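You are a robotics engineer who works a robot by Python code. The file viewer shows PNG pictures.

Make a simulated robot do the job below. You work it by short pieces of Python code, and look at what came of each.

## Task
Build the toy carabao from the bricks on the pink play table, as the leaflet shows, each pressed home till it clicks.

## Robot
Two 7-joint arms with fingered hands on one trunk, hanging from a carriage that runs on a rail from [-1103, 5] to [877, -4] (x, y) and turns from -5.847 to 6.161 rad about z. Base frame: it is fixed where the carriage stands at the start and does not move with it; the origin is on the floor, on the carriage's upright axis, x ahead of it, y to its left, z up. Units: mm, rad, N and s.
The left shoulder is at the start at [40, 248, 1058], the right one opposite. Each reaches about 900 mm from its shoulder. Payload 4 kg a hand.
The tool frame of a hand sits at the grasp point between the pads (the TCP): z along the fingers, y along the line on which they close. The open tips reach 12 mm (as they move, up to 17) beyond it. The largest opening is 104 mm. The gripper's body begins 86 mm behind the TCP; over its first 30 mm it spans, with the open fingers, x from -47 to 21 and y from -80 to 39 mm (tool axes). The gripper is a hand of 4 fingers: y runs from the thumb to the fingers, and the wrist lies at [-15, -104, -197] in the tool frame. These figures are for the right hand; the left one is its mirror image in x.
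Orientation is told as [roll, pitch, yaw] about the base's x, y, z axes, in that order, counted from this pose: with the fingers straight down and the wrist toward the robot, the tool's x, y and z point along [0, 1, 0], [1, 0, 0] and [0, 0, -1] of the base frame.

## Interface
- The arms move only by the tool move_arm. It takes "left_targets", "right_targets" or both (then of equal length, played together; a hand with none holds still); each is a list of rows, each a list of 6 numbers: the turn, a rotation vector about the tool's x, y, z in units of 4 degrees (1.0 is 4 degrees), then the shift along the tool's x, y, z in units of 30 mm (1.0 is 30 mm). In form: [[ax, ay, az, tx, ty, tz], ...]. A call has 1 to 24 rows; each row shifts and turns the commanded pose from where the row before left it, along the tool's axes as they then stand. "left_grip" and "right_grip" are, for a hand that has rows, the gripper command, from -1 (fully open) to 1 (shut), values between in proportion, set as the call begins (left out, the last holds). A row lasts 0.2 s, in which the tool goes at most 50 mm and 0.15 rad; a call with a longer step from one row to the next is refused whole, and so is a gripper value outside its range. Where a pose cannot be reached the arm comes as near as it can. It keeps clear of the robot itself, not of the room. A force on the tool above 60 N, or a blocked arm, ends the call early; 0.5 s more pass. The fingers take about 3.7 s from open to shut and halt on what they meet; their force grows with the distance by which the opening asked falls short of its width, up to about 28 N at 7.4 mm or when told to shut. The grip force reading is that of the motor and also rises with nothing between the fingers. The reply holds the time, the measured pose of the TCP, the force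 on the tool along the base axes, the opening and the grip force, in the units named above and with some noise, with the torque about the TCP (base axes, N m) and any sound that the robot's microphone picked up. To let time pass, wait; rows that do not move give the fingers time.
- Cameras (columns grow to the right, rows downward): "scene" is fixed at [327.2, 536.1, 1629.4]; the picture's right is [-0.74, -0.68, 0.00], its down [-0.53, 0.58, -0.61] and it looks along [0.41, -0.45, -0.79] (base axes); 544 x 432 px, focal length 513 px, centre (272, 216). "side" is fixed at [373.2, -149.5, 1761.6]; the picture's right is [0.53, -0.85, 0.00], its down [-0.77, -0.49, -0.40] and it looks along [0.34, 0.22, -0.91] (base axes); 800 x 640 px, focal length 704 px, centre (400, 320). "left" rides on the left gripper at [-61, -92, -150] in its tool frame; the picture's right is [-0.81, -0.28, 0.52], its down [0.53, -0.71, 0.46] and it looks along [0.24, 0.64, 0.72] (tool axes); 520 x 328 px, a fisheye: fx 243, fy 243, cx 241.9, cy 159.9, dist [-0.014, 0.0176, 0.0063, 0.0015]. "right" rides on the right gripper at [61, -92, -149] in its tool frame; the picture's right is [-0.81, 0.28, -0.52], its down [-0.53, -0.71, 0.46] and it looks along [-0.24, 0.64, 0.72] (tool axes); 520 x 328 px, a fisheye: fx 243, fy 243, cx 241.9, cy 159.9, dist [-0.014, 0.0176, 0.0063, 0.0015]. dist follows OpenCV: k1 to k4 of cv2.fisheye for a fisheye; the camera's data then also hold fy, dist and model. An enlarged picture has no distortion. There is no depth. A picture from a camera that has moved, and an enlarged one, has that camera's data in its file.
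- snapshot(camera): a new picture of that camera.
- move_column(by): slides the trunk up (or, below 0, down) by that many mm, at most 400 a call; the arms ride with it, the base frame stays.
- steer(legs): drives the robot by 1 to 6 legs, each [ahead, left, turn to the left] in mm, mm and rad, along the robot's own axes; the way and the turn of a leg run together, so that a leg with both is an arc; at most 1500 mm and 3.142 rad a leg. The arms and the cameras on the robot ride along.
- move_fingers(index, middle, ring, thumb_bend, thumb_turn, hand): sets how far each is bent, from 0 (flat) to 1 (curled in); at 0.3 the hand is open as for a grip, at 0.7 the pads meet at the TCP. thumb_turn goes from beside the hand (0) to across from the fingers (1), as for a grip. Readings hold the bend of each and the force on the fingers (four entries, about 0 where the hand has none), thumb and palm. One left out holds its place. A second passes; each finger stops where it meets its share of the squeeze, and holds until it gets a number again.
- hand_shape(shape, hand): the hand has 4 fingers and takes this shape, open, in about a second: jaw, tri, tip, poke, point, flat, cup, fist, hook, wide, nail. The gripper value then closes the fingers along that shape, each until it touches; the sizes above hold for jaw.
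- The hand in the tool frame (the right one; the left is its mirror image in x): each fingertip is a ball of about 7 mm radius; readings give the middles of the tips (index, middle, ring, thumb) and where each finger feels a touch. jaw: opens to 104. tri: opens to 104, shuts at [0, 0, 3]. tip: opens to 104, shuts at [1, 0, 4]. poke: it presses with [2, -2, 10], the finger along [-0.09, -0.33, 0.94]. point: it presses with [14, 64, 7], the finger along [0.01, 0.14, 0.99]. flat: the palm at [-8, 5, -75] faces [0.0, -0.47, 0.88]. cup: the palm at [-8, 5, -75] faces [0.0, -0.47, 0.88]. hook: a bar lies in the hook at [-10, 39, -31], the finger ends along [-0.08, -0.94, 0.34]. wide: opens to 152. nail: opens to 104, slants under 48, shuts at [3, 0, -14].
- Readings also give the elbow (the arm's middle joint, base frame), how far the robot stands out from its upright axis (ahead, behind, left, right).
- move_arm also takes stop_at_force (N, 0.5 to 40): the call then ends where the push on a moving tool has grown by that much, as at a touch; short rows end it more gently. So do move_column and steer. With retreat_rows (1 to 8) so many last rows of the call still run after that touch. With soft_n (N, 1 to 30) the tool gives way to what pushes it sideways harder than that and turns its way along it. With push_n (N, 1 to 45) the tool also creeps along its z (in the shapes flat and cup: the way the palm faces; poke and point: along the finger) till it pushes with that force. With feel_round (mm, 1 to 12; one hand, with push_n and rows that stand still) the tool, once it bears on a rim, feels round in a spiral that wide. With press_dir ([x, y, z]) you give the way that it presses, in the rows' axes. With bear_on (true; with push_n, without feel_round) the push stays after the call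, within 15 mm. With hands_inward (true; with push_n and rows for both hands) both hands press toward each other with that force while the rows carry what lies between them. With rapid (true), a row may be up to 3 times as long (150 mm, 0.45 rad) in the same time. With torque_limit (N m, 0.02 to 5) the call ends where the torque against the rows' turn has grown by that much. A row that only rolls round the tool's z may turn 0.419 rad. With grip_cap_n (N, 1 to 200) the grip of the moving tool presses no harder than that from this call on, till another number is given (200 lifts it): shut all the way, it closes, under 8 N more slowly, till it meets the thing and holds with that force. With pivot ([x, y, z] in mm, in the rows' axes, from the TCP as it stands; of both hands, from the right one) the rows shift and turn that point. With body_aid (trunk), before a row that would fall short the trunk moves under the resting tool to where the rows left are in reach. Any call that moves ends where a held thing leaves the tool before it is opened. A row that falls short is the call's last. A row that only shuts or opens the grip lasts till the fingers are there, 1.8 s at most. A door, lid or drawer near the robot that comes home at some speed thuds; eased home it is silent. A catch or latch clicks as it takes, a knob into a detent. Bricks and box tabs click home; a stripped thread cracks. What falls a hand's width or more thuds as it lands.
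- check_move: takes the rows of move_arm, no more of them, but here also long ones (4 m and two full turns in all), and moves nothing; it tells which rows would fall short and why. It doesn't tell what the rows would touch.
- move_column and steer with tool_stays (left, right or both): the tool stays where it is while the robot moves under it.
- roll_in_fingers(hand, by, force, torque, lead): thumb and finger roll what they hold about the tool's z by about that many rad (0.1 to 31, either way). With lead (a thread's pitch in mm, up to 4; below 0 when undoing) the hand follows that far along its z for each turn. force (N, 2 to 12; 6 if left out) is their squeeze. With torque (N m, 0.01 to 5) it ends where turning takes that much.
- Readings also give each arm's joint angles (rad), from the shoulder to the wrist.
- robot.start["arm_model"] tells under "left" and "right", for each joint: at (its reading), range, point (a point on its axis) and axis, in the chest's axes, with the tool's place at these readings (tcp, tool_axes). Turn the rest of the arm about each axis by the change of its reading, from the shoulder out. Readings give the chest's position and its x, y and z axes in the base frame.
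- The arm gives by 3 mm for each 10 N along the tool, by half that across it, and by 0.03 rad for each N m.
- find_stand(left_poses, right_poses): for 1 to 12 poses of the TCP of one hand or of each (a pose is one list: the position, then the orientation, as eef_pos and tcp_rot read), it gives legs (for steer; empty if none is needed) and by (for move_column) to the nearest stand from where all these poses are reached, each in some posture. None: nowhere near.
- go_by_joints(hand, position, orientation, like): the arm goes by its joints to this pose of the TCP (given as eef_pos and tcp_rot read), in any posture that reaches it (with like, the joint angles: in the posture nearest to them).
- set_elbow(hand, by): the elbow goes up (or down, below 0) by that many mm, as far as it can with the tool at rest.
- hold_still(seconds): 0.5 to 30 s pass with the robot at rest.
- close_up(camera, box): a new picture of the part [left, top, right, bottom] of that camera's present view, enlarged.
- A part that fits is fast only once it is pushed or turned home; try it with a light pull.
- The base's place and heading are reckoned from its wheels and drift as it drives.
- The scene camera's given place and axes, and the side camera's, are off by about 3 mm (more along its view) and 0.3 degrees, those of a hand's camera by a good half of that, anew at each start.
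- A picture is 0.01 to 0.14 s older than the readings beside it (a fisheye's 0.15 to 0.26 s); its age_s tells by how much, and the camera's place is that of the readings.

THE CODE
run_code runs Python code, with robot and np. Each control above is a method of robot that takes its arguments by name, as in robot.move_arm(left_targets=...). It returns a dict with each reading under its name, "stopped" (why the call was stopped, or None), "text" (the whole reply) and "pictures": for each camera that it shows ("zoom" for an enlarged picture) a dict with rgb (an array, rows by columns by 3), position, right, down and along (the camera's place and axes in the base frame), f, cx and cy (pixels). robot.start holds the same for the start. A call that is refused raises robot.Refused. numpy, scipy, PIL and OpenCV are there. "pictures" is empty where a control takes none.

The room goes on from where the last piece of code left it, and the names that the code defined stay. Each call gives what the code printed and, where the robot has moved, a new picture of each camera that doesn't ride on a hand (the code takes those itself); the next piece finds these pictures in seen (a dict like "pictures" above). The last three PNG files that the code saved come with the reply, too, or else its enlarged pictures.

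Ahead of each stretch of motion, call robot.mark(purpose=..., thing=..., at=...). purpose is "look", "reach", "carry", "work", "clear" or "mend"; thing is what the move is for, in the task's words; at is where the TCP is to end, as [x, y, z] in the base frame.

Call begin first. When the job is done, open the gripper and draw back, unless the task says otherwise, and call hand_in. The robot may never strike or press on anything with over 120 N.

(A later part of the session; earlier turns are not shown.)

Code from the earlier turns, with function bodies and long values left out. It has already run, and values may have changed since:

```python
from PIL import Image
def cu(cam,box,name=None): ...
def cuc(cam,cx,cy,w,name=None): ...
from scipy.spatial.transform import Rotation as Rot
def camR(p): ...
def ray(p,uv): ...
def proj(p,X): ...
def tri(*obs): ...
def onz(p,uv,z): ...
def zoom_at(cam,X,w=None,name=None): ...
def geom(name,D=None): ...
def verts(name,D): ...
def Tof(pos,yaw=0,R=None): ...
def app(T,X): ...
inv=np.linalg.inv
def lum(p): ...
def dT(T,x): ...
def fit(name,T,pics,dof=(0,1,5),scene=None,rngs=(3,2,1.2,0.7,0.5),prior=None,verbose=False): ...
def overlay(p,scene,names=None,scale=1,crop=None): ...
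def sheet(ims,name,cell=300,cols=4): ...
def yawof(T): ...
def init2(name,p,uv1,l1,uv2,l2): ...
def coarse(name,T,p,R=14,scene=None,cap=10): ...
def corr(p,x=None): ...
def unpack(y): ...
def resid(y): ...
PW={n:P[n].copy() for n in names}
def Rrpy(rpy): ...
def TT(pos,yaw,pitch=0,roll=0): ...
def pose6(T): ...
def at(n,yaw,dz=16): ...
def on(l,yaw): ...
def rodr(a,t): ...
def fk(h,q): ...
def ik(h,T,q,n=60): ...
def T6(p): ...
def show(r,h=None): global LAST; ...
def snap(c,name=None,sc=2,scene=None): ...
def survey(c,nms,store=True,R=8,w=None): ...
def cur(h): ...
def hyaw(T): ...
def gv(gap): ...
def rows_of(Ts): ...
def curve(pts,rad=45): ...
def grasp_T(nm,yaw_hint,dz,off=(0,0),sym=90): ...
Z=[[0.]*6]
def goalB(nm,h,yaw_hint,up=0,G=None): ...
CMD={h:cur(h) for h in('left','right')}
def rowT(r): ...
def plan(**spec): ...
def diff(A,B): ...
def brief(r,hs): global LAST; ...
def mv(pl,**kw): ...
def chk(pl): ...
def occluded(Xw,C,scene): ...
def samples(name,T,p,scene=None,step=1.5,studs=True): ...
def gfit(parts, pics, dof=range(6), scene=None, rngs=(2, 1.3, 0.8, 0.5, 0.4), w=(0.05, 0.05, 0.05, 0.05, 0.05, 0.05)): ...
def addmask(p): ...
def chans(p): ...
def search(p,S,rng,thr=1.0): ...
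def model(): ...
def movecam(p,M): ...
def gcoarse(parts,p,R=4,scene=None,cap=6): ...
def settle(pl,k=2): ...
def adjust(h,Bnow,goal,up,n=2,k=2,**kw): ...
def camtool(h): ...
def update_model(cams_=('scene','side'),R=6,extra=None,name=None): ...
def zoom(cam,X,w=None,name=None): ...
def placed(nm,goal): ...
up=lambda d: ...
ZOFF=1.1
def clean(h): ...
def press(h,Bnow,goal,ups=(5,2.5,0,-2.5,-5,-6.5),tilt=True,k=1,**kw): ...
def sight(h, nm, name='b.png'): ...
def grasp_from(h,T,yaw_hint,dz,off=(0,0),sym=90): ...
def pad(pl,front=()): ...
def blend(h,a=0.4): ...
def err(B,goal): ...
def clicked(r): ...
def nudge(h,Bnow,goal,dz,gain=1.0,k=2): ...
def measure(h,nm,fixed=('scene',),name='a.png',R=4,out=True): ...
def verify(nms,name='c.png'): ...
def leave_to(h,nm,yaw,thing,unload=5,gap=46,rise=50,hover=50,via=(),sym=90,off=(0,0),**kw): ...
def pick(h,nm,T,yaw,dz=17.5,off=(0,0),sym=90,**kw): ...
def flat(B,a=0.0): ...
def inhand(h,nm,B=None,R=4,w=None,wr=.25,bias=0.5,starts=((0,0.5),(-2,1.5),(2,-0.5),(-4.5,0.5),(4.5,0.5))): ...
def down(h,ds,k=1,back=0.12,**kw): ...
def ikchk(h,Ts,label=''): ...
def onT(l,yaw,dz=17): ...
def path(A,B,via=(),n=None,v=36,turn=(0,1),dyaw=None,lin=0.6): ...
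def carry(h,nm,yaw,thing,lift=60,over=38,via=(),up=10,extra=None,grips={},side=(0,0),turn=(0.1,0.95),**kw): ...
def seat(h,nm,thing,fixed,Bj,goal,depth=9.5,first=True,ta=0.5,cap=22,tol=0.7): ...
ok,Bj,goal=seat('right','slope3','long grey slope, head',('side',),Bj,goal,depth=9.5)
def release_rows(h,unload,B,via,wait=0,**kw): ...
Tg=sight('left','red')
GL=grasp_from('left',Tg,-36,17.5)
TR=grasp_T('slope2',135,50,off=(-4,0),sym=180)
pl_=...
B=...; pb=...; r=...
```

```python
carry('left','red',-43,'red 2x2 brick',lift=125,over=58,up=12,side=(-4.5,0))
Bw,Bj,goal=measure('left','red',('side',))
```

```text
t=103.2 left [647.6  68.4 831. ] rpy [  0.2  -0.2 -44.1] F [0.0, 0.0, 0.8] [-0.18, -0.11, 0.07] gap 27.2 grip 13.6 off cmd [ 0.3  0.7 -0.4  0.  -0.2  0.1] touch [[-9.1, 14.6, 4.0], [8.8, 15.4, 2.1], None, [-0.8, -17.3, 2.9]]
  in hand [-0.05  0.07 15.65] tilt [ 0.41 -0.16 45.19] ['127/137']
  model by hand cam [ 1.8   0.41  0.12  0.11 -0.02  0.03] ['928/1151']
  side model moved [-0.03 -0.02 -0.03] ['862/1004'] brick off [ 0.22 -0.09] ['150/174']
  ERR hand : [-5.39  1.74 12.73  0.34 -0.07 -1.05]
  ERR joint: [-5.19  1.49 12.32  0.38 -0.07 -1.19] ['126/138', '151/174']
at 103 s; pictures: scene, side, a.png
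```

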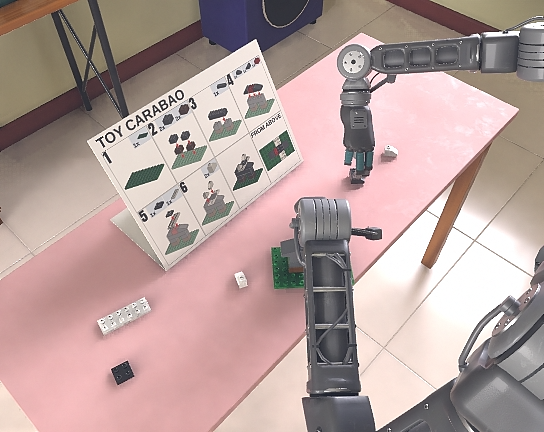

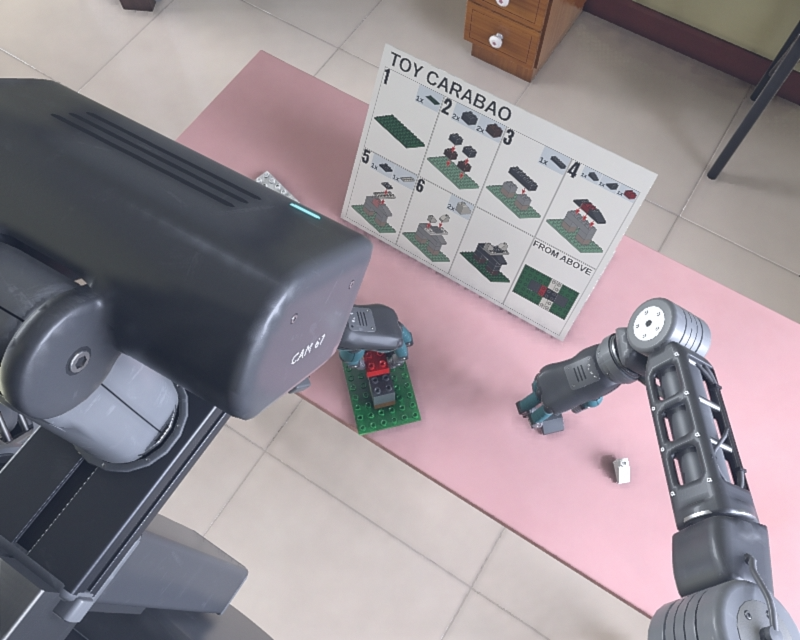

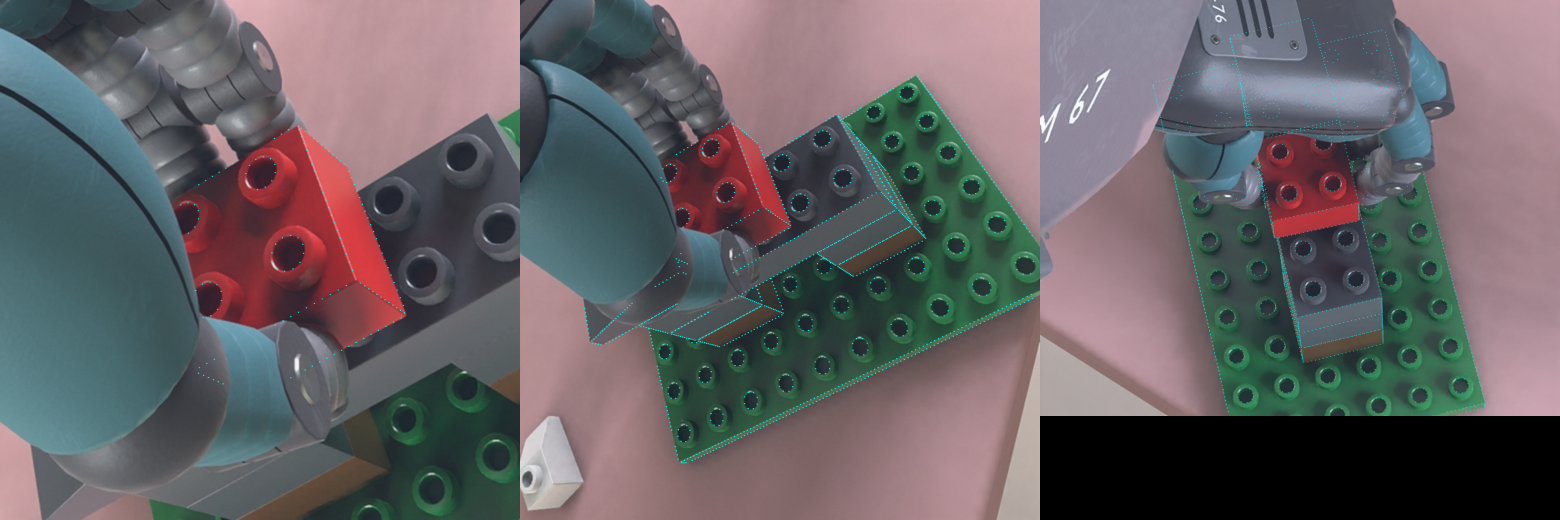

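```python
def shifted(goal,dx,dy=0): return Tof(PW['green'][:3,:3]@[dx,dy,0])@goal
ok,Bj,goal=seat('left','red','red 2x2 brick',('side',),Bj,shifted(goal,-0.7),depth=9.5); print(ok)
```

```text
t=103.8 left [651.2  71.7 826.7] rpy [  0.1  -0.2 -43.1] F [-0.7, -1.0, 0.0] [0.04, -0.42, -0.31] gap 27.2 grip 12.8 off cmd [-0.4  1.5  1.5  0.1 -0.  -0. ] touch [[-8.8, 14.5, 3.2], [7.5, 15.0, 3.5], None, [-0.3, -17.0, 3.1]]
  in hand [ 0.05  0.26 15.76] tilt [ 0.33 -0.11 46.16] ['131/138']
  model by hand cam [1.58 1.62 0.59 0.08 0.02 0.05] ['916/1121']
  side model moved [-0.02  0.    0.03] ['911/1046'] brick off [0.54 0.33] ['157/173']
  ERR hand : [-1.21  0.22  7.84  0.27 -0.06 -0.07]
  ERR joint: [-1.11  0.11  7.54  0.5   0.3  -0.25] ['121/138', '96/150']
t=105.0 left [652.9  71.7 823.1] rpy [  0.   -0.4 -42.8] F [-0.6, 1.6, 4.5] [-0.67, 0.66, 3.76] gap 27.1 grip 13.2 off cmd [ 0.5  0.7  4.4 -0.1 -0.2 -0. ] touch [[-8.5, 14.9, 4.4], [8.7, 15.6, 2.6], None, [0.0, -17.3, 2.8]]
   fingers [5.9, 5.9, 0.0, 0.0, 13.1, 0.0] torque [0.06, -0.02, -0.06]
  in hand [-0.28 -0.21 15.02] tilt [ 0.29 -0.1  47.39] ['128/133']
  model by hand cam [ 1.86  0.68  1.92 -0.1   0.02  0.64] ['900/1103']
  side model moved [0.12 0.26 0.21] ['904/1058'] brick off [ 0.22 -0.  ] ['151/165']
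  ERR hand : [-0.04  0.1   3.66  0.34 -0.18  0.55]
  ERR joint: [ 0.06 -0.05  3.34  0.49  0.4   0.38] ['122/135', '155/170']
t=106.0 left [651.7  72.  816.4] rpy [  0.2  -0.6 -42.7] F [-0.5, 1.9, 13.4]  gap 25.6 grip 21.9 off cmd [ 0.1  0.3  7.2 -0.1 -0.4  0.1] touch [[-8.9, 13.7, 2.9], [9.9, 15.2, 2.9], None, [0.2, -17.0, 3.2]]
   >> None ['heard: click']
   fingers [11.3, 10.1, 0.1, 0.0, 23.9, 0.0] torque [0.04, 0.04, 0.0]
  in hand [ 0.17 -0.44 14.16] tilt [-0.   -0.13 46.73] ['127/136']
  model by hand cam [ 0.58  1.35 -0.59  0.03  0.08  0.11] ['890/1087']
  side model moved [ 0.14 -0.1   0.07] ['911/1036'] brick off [ 0.15 -0.03] ['144/160']
  ERR hand : [ 0.03  0.05  0.32 -0.08 -0.17  0.21]
  ERR joint: [ 0.14 -0.08  0.03  0.05 -0.06  0.13] ['127/136', '146/161']
True
at 106 s; pictures: scene, side, a.png
```

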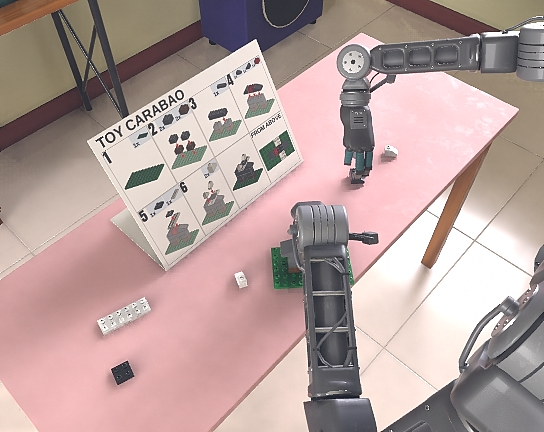

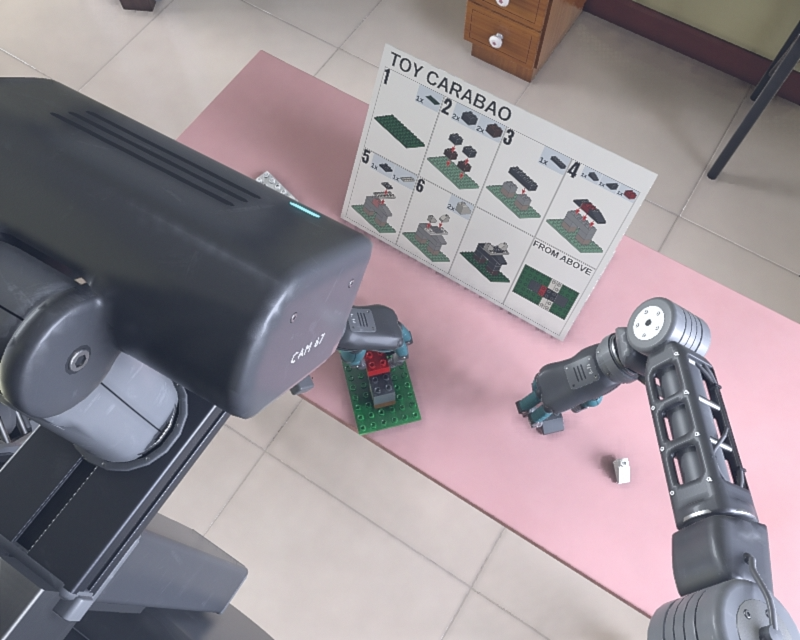

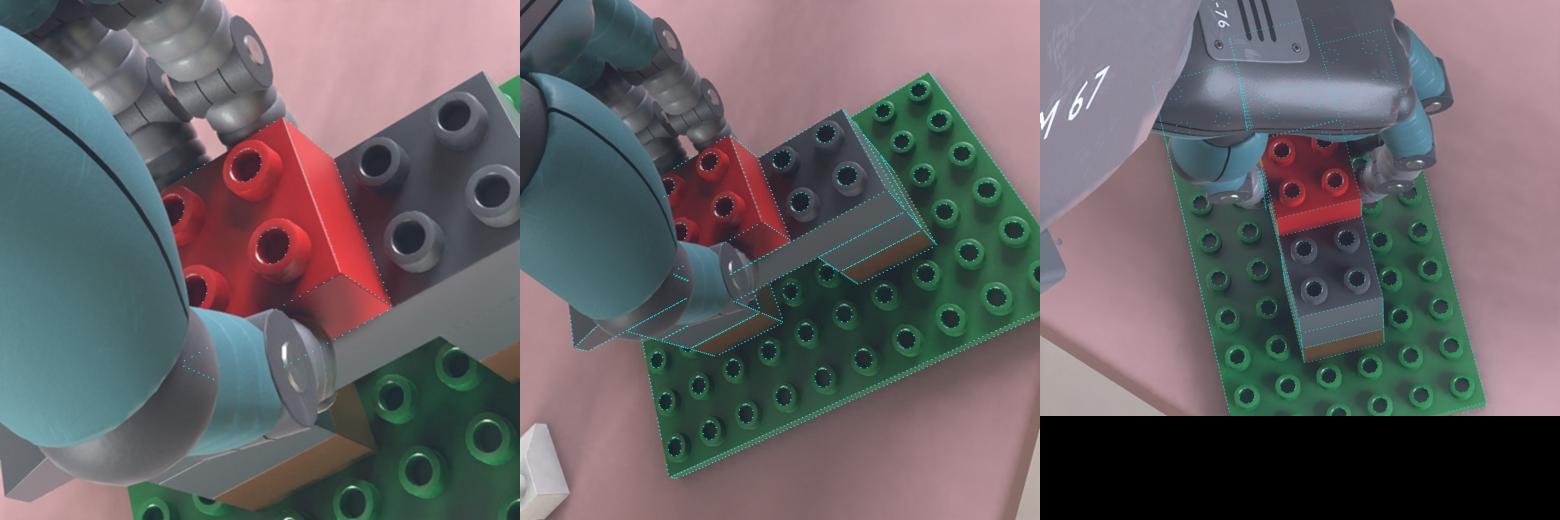

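```python
placed('red',goal)
Tg=sight('right','slope2'); GR=grasp_from('right',Tg,135,15.5,off=(-4,0),sym=180)
TL=grasp_T('white',-15,36,sym=180)
pl_=pad({'left_targets':release_rows('left',6.5,TL,[CMD['left'][:3,3]+[0,0,55],[740,220,872],TL[:3,3]+[-8,-15,50]]),'right_targets':rows_of(path(CMD['right'],GR,n=5))})
print(len(pl_['left_targets']))
if chk(pl_):
    robot.mark(purpose='reach',thing='short grey slope (right), white 2x6 plate (left)',at=GR[:3,3].tolist())
    mv(pl_,left_grip=-1); blend('left')
    r=mv({'right_targets':Z},right_grip=1,grip_cap_n=13); print(r['right_finger forces']); blend('right')
    verify(['red'])
    B,pb=inhand('right','slope2',B=Tg); Image.fromarray(overlay(pb,{'slope2':B})).save('b.png')
```

```text
sight slope2 [ 0.36  2.64  1.41  0.    0.   -0.17] ['164/170']
19
t=110.3 left [838.5 397.9 775.5] rpy [ -0.4   0.1 -15.2] F [-0.4, -0.1, 0.5]  gap 103.9 grip 0.0 off cmd [-0.9 -0.5  1.  -0.4  0.2  0.1] touch 
t=110.3 right [ 733.3 -179.7  757.3] rpy [  0.    0.  135.3] F [0.0, -0.9, -0.1]  gap 45.6 grip 0.0 off cmd [1.  0.2 1.2 0.  0.  0.1] touch 
t=112.0 right [ 733.4 -179.6  757.3] rpy [  0.    0.  135.3] F [-0.3, -0.3, 0.5] [0.35, -0.04, 0.02] gap 26.8 grip 13.3 off cmd [1.1 0.3 1.2 0.  0.  0.1] touch [[8.4, 13.7, 4.6], [-8.8, 15.5, 3.9], None, [0.6, -17.2, 2.7]]
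[6.4, 5.0, 0.0, 0.1, 11.4, 0.0]
model moved [-0.54 -0.15 -0.01] ['1330/1626', '1574/1754']
verify red [ 0.04  0.04  0.2   0.26 -0.12 -0.02] ['159/168', '195/202']
  in hand [ 3.77 -1.57 16.34] tilt [   0.72    0.47 -132.78] ['145/148']
at 112 s; pictures: scene, side, c.png, b.png
```

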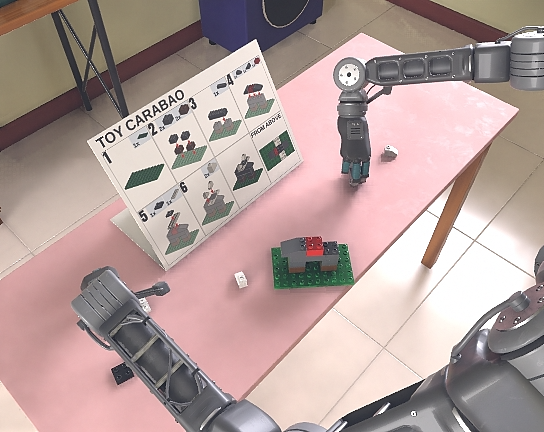

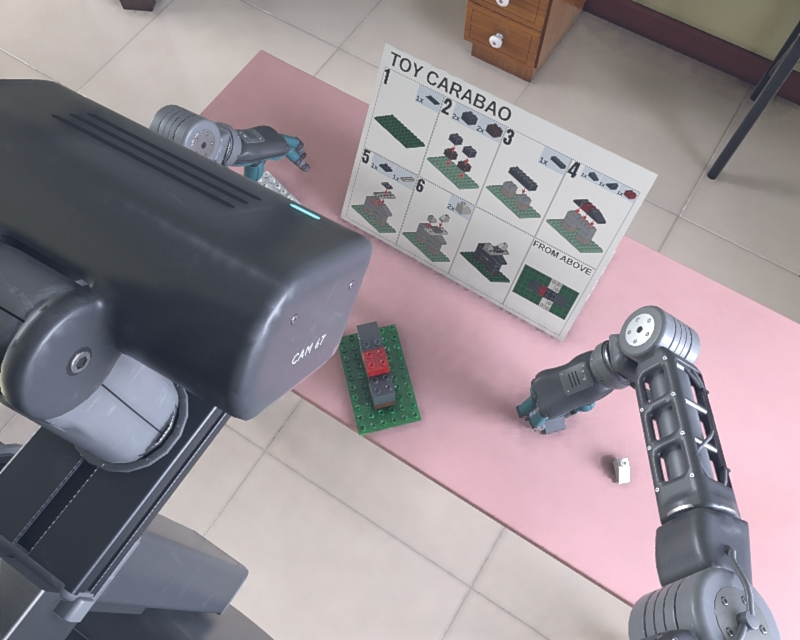

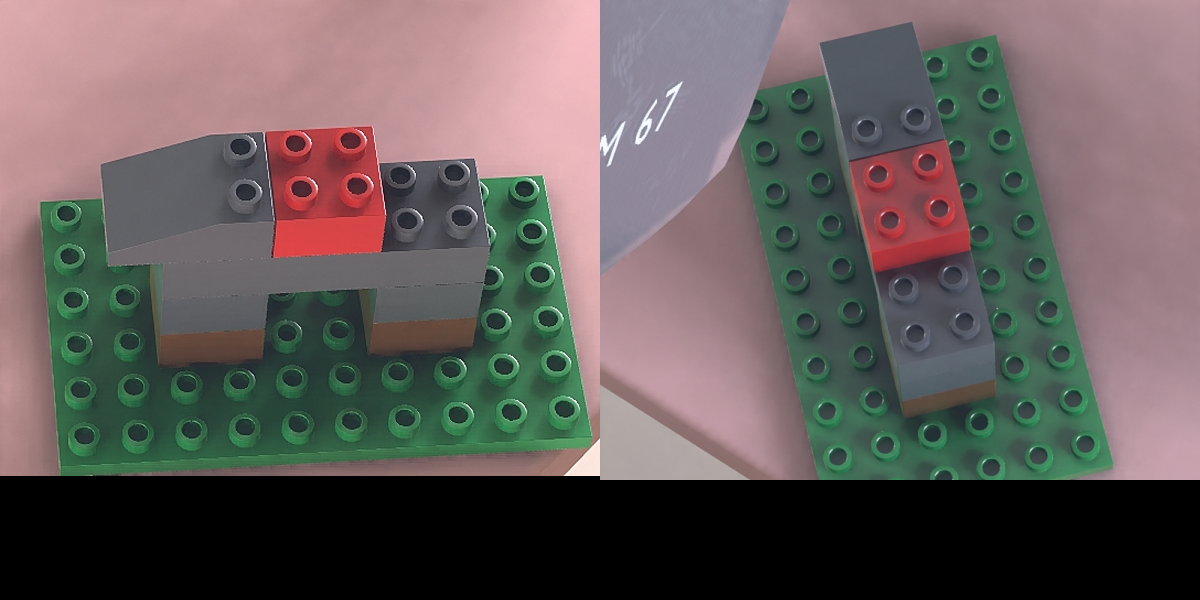

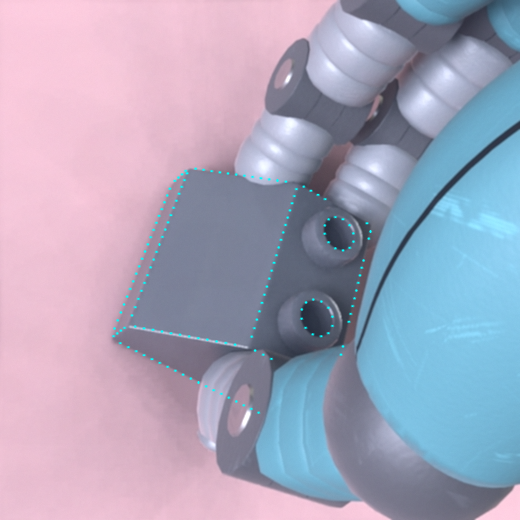

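```python
robot.mark(purpose='reach',thing='white 2x6 plate',at=(PW['white'][:3,3]+[0,0,3]).tolist())
r=robot.hand_shape(shape='nail',hand='left'); brief(r,['left']); print(r['left_fingertips'])
r=carry('right','slope2',136,'short grey slope, tail',lift=110,over=36,up=11,side=(-5,0),extra={'left':dict(B=CMD['left'])},grips=dict(left_grip=gv(42),grip_cap_n=6))
print(r['left_fingertips'],r['right_fingertips'])
Bw,Bj,goal=measure('right','slope2',('side',))
```

```text
t=112.9 left [838.6 398.  775.8] rpy [ -0.3   0.1 -15.1] F [-0.1, -0.3, 1.0]  gap 100.1 grip 0.1 off cmd [-0.5 -0.2  0.9 -0.3  0.1  0.1] touch 
[[-0.1, 55.5, 4.3], [8.1, -3.4, -41.5], [25.8, -7.1, -56.8], [0.3, -60.0, 1.9]]
t=116.3 left [838.6 398.  775.8] rpy [ -0.3   0.1 -15.1] F [-0.4, -0.1, 0.6] [0.2, 0.1, -0.34] gap 43.2 grip 0.0 off cmd [-0.5 -0.2  0.9 -0.3  0.1  0.1] touch 
t=116.3 right [627.2  46.9 830.5] rpy [  0.2  -0.3 134.7] F [-0.4, 0.0, -0.4] [0.09, 0.32, -0.08] gap 27.3 grip 6.0 off cmd [ 0.5 -0.8 -0.5  0.   0.4  0.1] touch [[9.3, 13.3, 3.8], [-9.0, 15.1, 3.4], None, [1.4, -17.0, 2.9]]
[[-1.2, 28.2, -14.2], [9.5, -3.4, -46.5], [25.8, -7.1, -56.8], [-0.9, -29.5, -15.0]] [[9.3, 19.4, 4.5], [-9.4, 20.9, 2.5], [-25.2, -4.1, -66.0], [1.0, -23.8, 2.6]]
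  in hand [ 4.14 -2.4  16.42] tilt [   0.1    -0.21 -133.81] ['141/147']
  model by hand cam [ 2.03  1.42  0.78 -0.01 -0.02 -0.25] ['951/1213']
  side model moved [-0.08 -0.05 -0.02] ['789/893'] brick off [-0.19 -0.49] ['146/175']
  ERR hand : [-8.07 -1.37 10.81 -0.08  0.22 -0.04]
  ERR joint: [-8.28 -1.61 11.   -0.36  0.31 -0.2 ] ['132/149', '98/176']
at 116 s; pictures: scene, side, a.png
```

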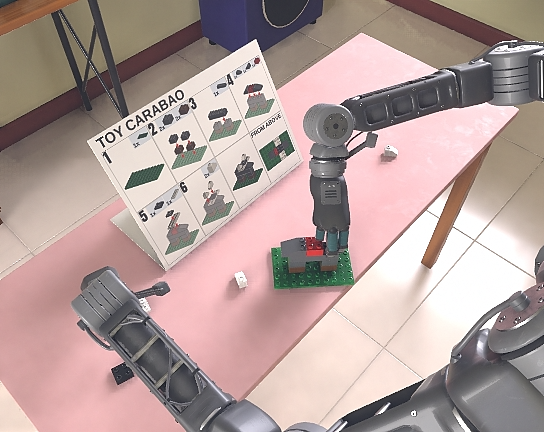

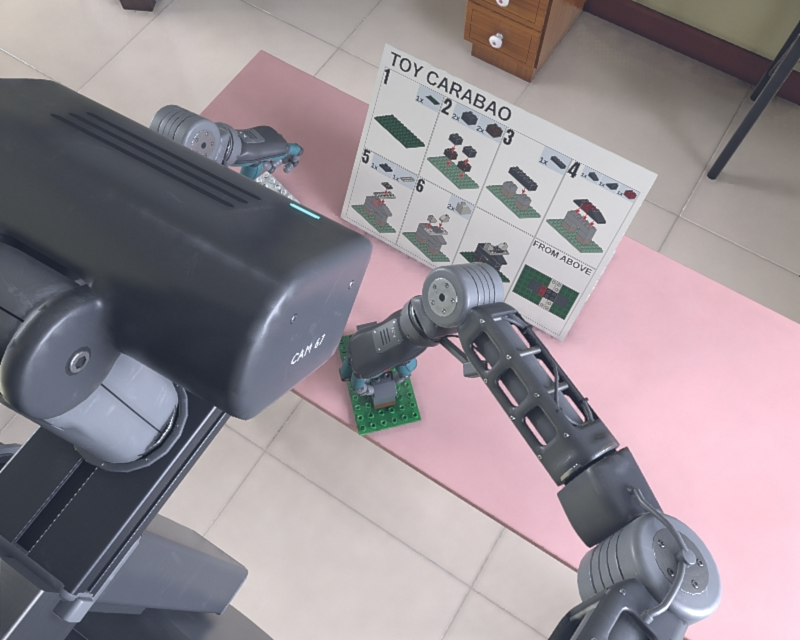

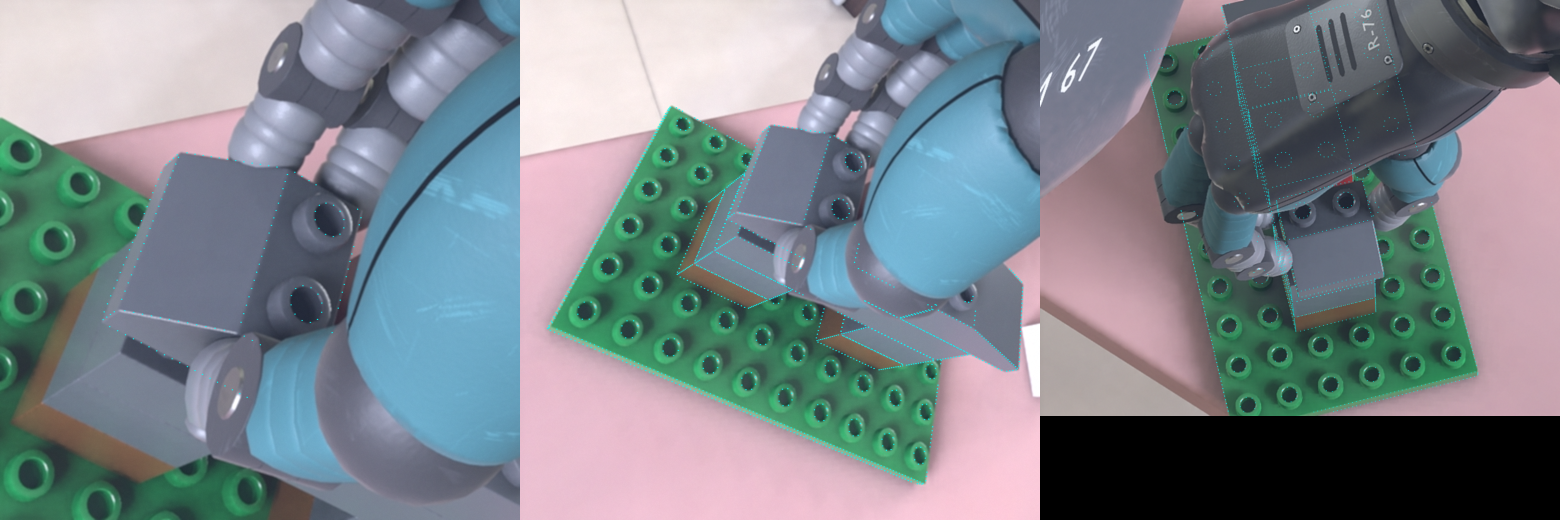

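```python
ok,Bj,goal=seat('right','slope2','short grey slope, tail',('side',),Bj,shifted(goal,-1.0),depth=10); print(ok)
```

```text
t=117.0 right [630.5  53.  826.2] rpy [  0.2  -0.3 134.7] F [0.2, 0.8, 0.6] [0.15, 0.66, -0.36] gap 27.4 grip 5.7 off cmd [-0.2 -0.7  0.1 -0.2  0.3 -0.1] touch [[8.9, 14.5, 4.3], [-8.8, 14.7, 3.1], None, [1.5, -17.1, 3.0]]
  in hand [ 4.25 -1.94 16.08] tilt [  -0.22    1.14 -134.25] ['142/147']
  model by hand cam [ 0.9   1.71  1.38  0.04 -0.01 -0.2 ] ['931/1187']
  side model moved [0.74 0.18 0.02] ['823/928'] brick off [-0.81 -0.11] ['151/178']
  ERR hand : [-0.78 -0.04  6.26  0.19 -1.11 -0.51]
  ERR joint: [-0.7   0.12  5.67 -1.02 -0.69 -0.96] ['137/147', '75/137']
t=118.0 right [632.3  54.4 822.9] rpy [  0.1  -0.3 135.7] F [0.6, -0.5, 4.4] [-0.12, -0.3, 3.83] gap 28.5 grip 6.1 off cmd [ 1.1  0.3  1.5 -0.1  0.3 -0. ] touch [[9.1, 13.6, 4.1], [-8.8, 13.6, 2.8], None, [0.4, -16.0, 2.8]]
   fingers [3.8, 1.8, 0.0, 0.0, 6.0, 0.0] torque [-0.06, -0.02, -0.04]
  in hand [ 4.46 -1.83 15.58] tilt [  -0.     -0.51 -133.24] ['144/149']
  model by hand cam [ 1.41  2.42  0.97  0.05 -0.02 -0.36] ['920/1168']
  side model moved [-0.17  0.9  -0.22] ['826/933'] brick off [-0.1   0.17] ['149/174']
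  ERR hand : [-0.16 -0.13  3.87 -0.02  0.56  0.65]
  ERR joint: [-0.02 -0.14  3.55 -0.61  0.55  0.3 ] ['140/146', '149/175']
t=119.1 right [632.4  54.1 818.4] rpy [  0.1  -0.5 135.7] F [-3.3, -1.7, 16.5]  gap 27.0 grip 21.7 off cmd [ 0.4  0.8  7.   0.   0.4 -0. ] touch [[8.6, 13.5, 5.1], [-10.1, 14.1, 2.6], None, [0.5, -17.6, 2.0]]
   >> None ['heard: click']
   fingers [12.0, 10.3, 0.0, 0.0, 21.4, 0.0] torque [0.03, 0.0, -0.01]
  in hand [ 4.88 -2.19 13.42] tilt [   0.07   -0.57 -133.82] ['132/136']
  model by hand cam [ 1.21  1.21  0.83  0.16 -0.   -0.23] ['955/1167']
  side model moved [ 0.02  0.   -0.  ] ['786/927'] brick off [-0.77  0.18] ['135/167']
  ERR hand : [-0.16 -0.75  1.7  -0.18  0.69  0.15]
  ERR joint: [ 0.09 -0.25  0.56 -0.65  0.86  0.24] ['123/140', '103/165']
True
at 119 s; pictures: scene, side, a.png
```

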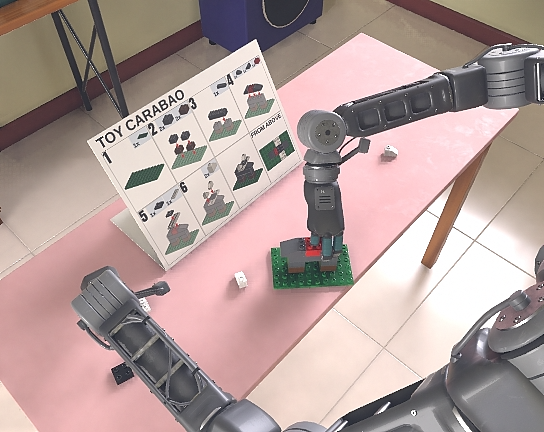

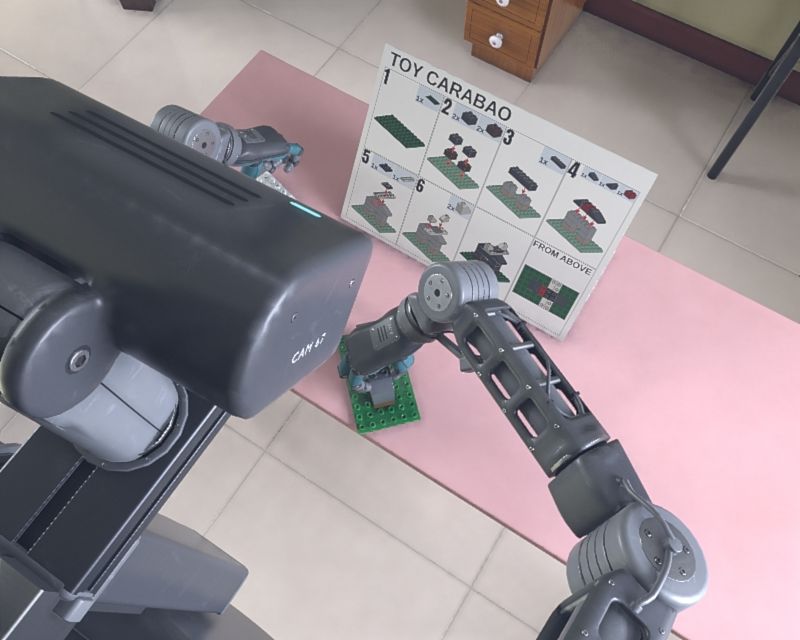

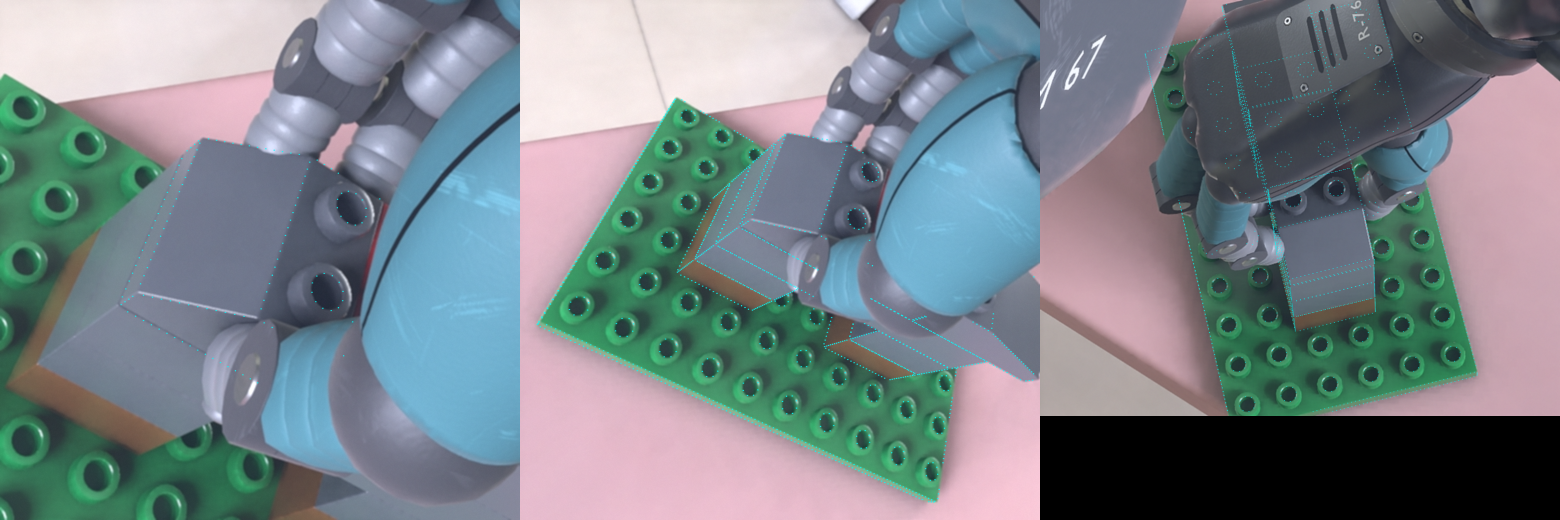

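```python
placed('slope2',goal)
Tg=sight('left','white'); Tw=Tg.copy(); Tw[2,3]=PW['white'][2,3]+0.5
GL=grasp_from('left',Tw,-15,-3,sym=180)@Tof([1,0.6,0])
TR=grasp_T('wsR',127,50,off=(-3.5,0),sym=180)
pl_=pad({'right_targets':release_rows('right',6.5,TR,[CMD['right'][:3,3]+[0,0,52],[690,-170,855],TR[:3,3]+[0,0,45]],v=42),'left_targets':rows_of(path(CMD['left'],GL,n=6))})
print(GL[:3,3])
if chk(pl_) and np.abs(diff(Tg,PW['white'])).max()<3.5:
    robot.mark(purpose='reach',thing='white 2x6 plate (left), white horn slope (right)',at=(GL[:3,3]-[0,0,4]).tolist())
    mv(settle(pl_,1),right_grip=gv(41)); blend('right'); blend('left')
    verify(['slope2'])
    B,pb=inhand('left','white',B=Tw)
    sheet([overlay(pb,{'white':B},scale=2),zoom('left',B[:3,3],100)['rgb']],'a.png',600,2)
```

```text
sight white [0.34 1.18 0.7  0.   0.   0.  ] ['230/265']
[840.8  400.77 735.21]
t=122.8 left [840.4 401.1 735.5] rpy [ -0.3   0.1 -15.1] F [-1.5, 0.4, -0.7]  gap 43.2 grip 0.1 off cmd [-0.4  0.3  0.3 -0.3  0.1  0.1] touch 
t=122.8 right [ 722.5 -303.1  786.6] rpy [  0.   0. 127.] F [-1.3, 0.2, 0.1]  gap 42.8 grip 0.1 off cmd [ 1.6 -0.2 -1.9 -0.   0.   0.3] touch 
model moved [-0.32 -0.14 -0.04] ['1421/1692', '1564/1780']
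verify slope2 [ 0.02 -0.09 -0.13  0.25  0.36  0.42] ['147/159', '146/177']
  in hand [-1.54 -0.08 -2.59] tilt [-0.35  0.29 74.59] ['233/248']
at 123 s; pictures: scene, side, b.png, c.png, a.png
```

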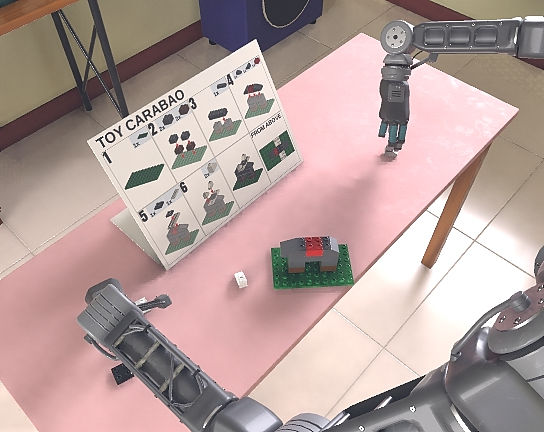

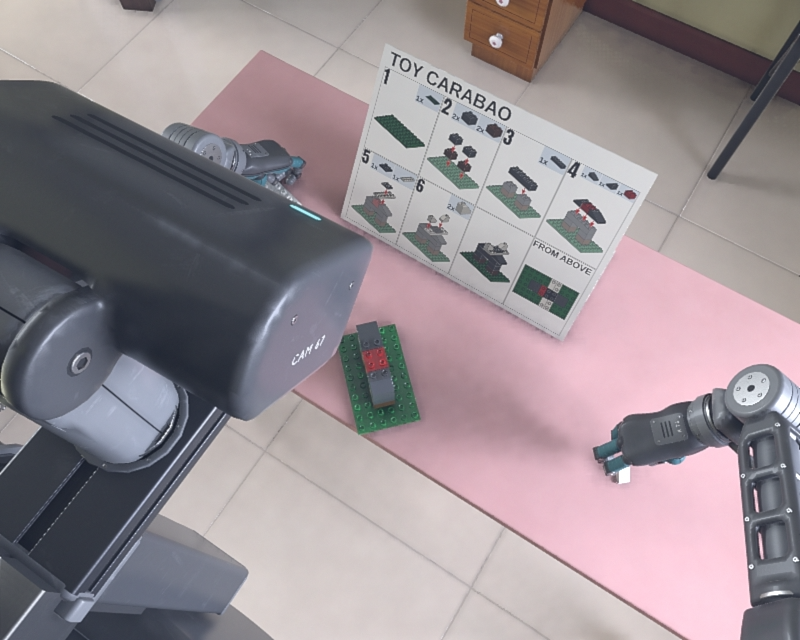

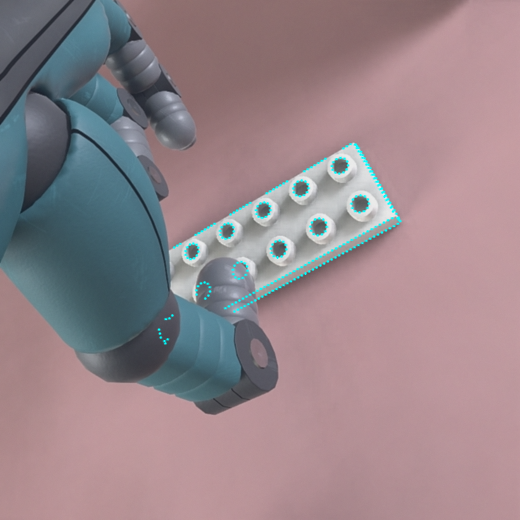

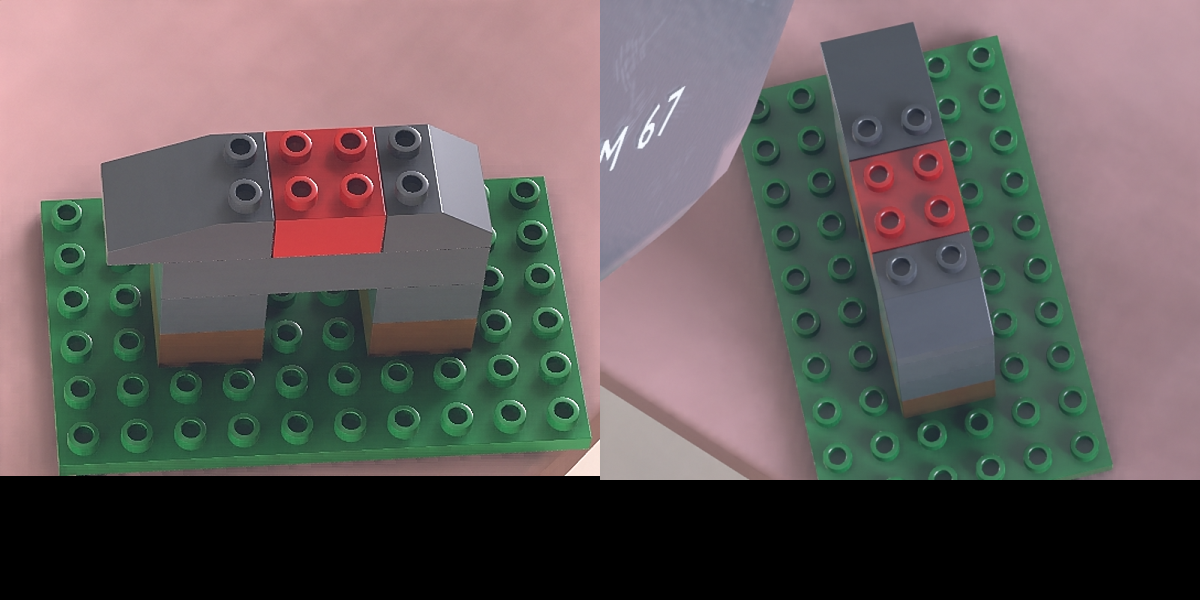

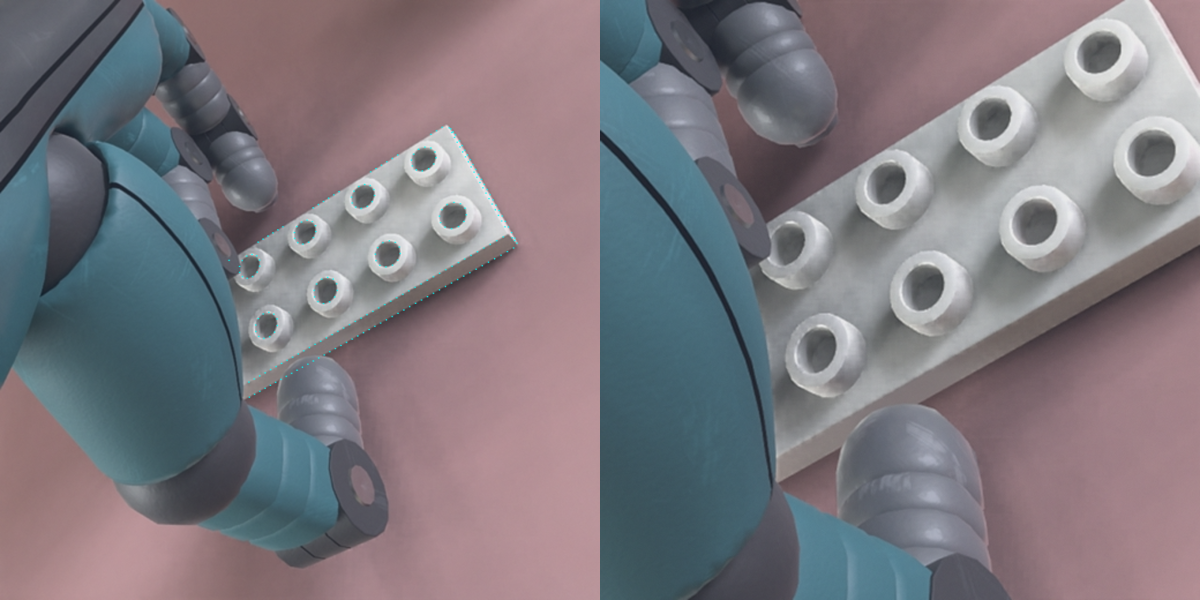

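```python
r=mv({'left_targets':[[0,0,0,0,0,2/30]]+Z*3},push_n=3); print(r['left_fingertips'],r['left_finger forces'])
r=mv({'left_targets':Z*6},push_n=3,left_grip=1,grip_cap_n=5); print(r['left_fingertips'],r['left_finger forces'])
B,pb=inhand('left','white',B=B,wr=0.05)
sheet([overlay(pb,{'white':B},scale=2),zoom('left',B[:3,3],100)['rgb']],'a.png',600,2)
```

```text
t=123.8 left [841.4 401.2 734. ] rpy [ -0.2  -0.1 -15.1] F [-0.1, -0.5, 3.1] [-0.46, -0.35, 2.59] gap 41.6 grip 0.1 off cmd [ 0.8  0.3  0.7 -0.2  0.   0.1] touch [[-5.1, 23.7, -7.1], None, None, None]
[[-1.2, 28.2, -14.2], [9.5, -3.4, -46.5], [25.8, -7.1, -56.8], [-1.3, -29.3, -15.0]] [2.7, 0.0, 0.0, 0.0, 0.0, 0.0]
t=126.0 left [841.3 400.5 733.3] rpy [ -0.3   0.1 -15.1] F [-0.2, -0.7, 3.5] [-0.89, 0.14, 3.33] gap 27.9 grip 4.8 off cmd [-0.1 -0.7 -0.7 -0.1  0.1 -0. ] touch [[-1.4, 15.1, -10.1], None, None, [-0.5, -16.9, -10.3]]
[[-2.5, 20.5, -14.4], [9.2, -3.3, -57.0], [25.4, -5.2, -64.1], [-2.3, -22.6, -14.5]] [7.5, 0.0, 0.1, 0.0, 6.7, 0.0]
  in hand [-2.28  0.04 -5.93] tilt [-0.31  0.31 73.84] ['201/229']
at 126 s; pictures: scene, side, a.png
```

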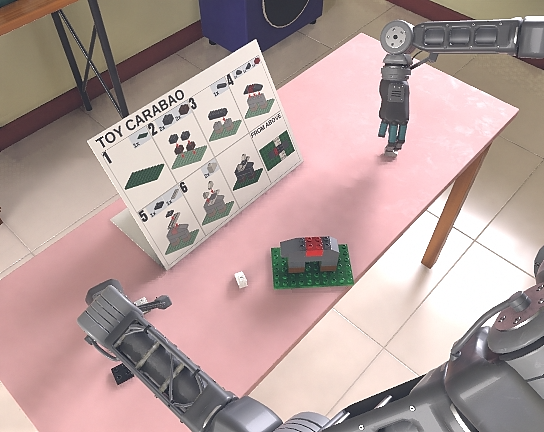

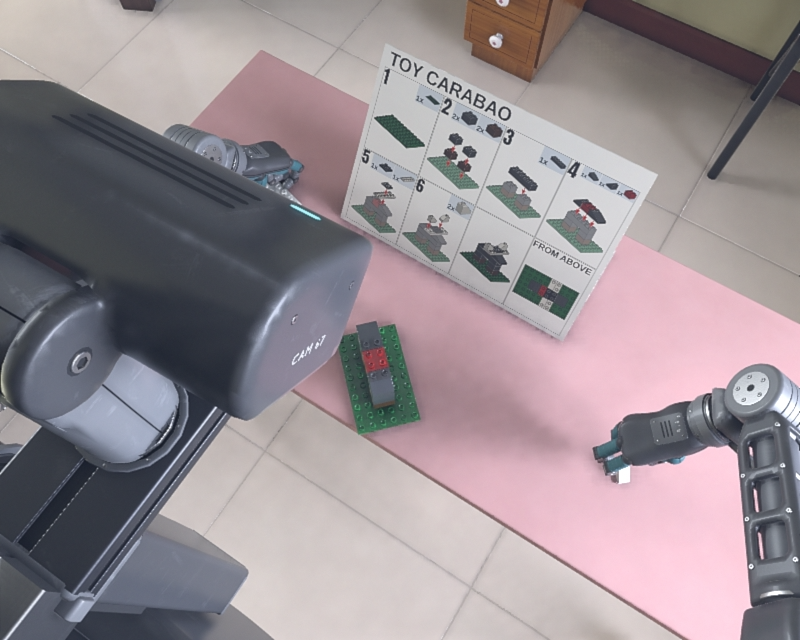

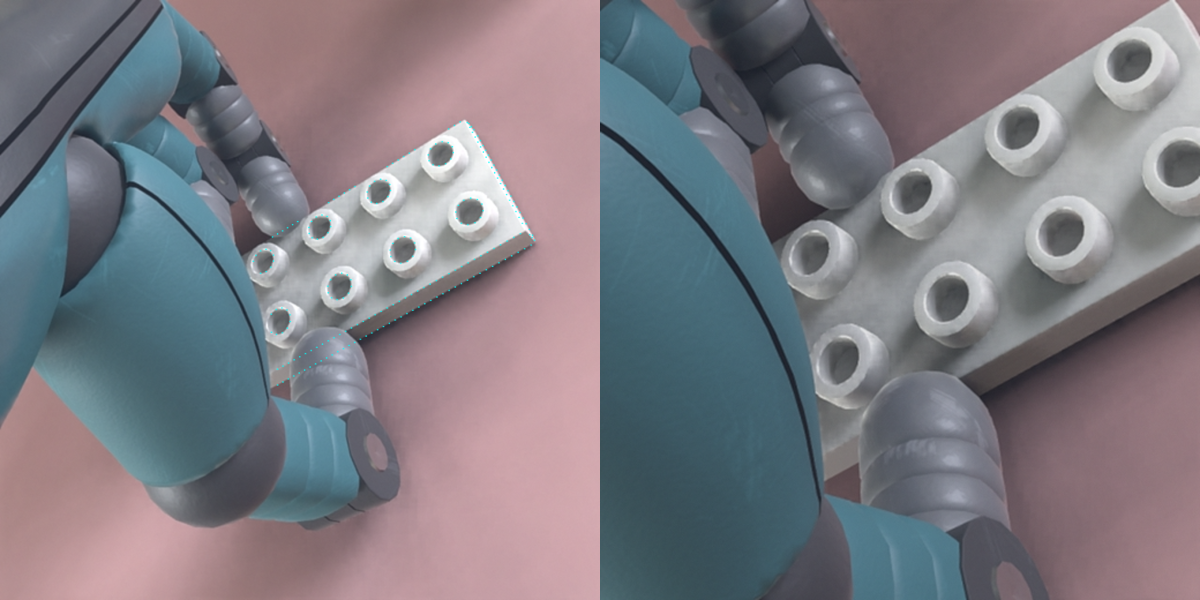

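```python
robot.mark(purpose='carry',thing='white 2x6 plate, across the head',at=app(PW['green'],[16,0,77]).tolist())
CMD['left']=Tof([0,0,-1.5])@CMD['left']
r=mv({'left_targets':[up(5),up(8),up(8),up(8)]}); print(r['left_fingertips'],r['left_finger forces']); blend('left')
B,pb=inhand('left','white',wr=0.05)
sheet([overlay(pb,{'white':B},scale=2),zoom('left',B[:3,3],100)['rgb']],'a.png',600,2)
```

```text
t=127.3 left [840.7 400.4 761.2] rpy [ -0.3   0.1 -15.1] F [-0.3, 0.1, -0.9]  gap 27.6 grip 5.0 off cmd [-0.7 -0.3  0.4  0.   0.   0. ] touch [[0.7, 14.7, -11.0], None, None, [0.2, -17.1, -10.2]]
[[-2.5, 20.5, -14.4], [9.2, -3.3, -57.0], [25.4, -5.2, -64.1], [-2.3, -22.6, -14.5]] [4.7, 0.0, 0.0, 0.0, 4.6, 0.0]
  in hand [-2.27 -0.22 -5.62] tilt [-0.31 -3.82 74.54] ['226/233']
at 127 s; pictures: scene, side, a.png
```

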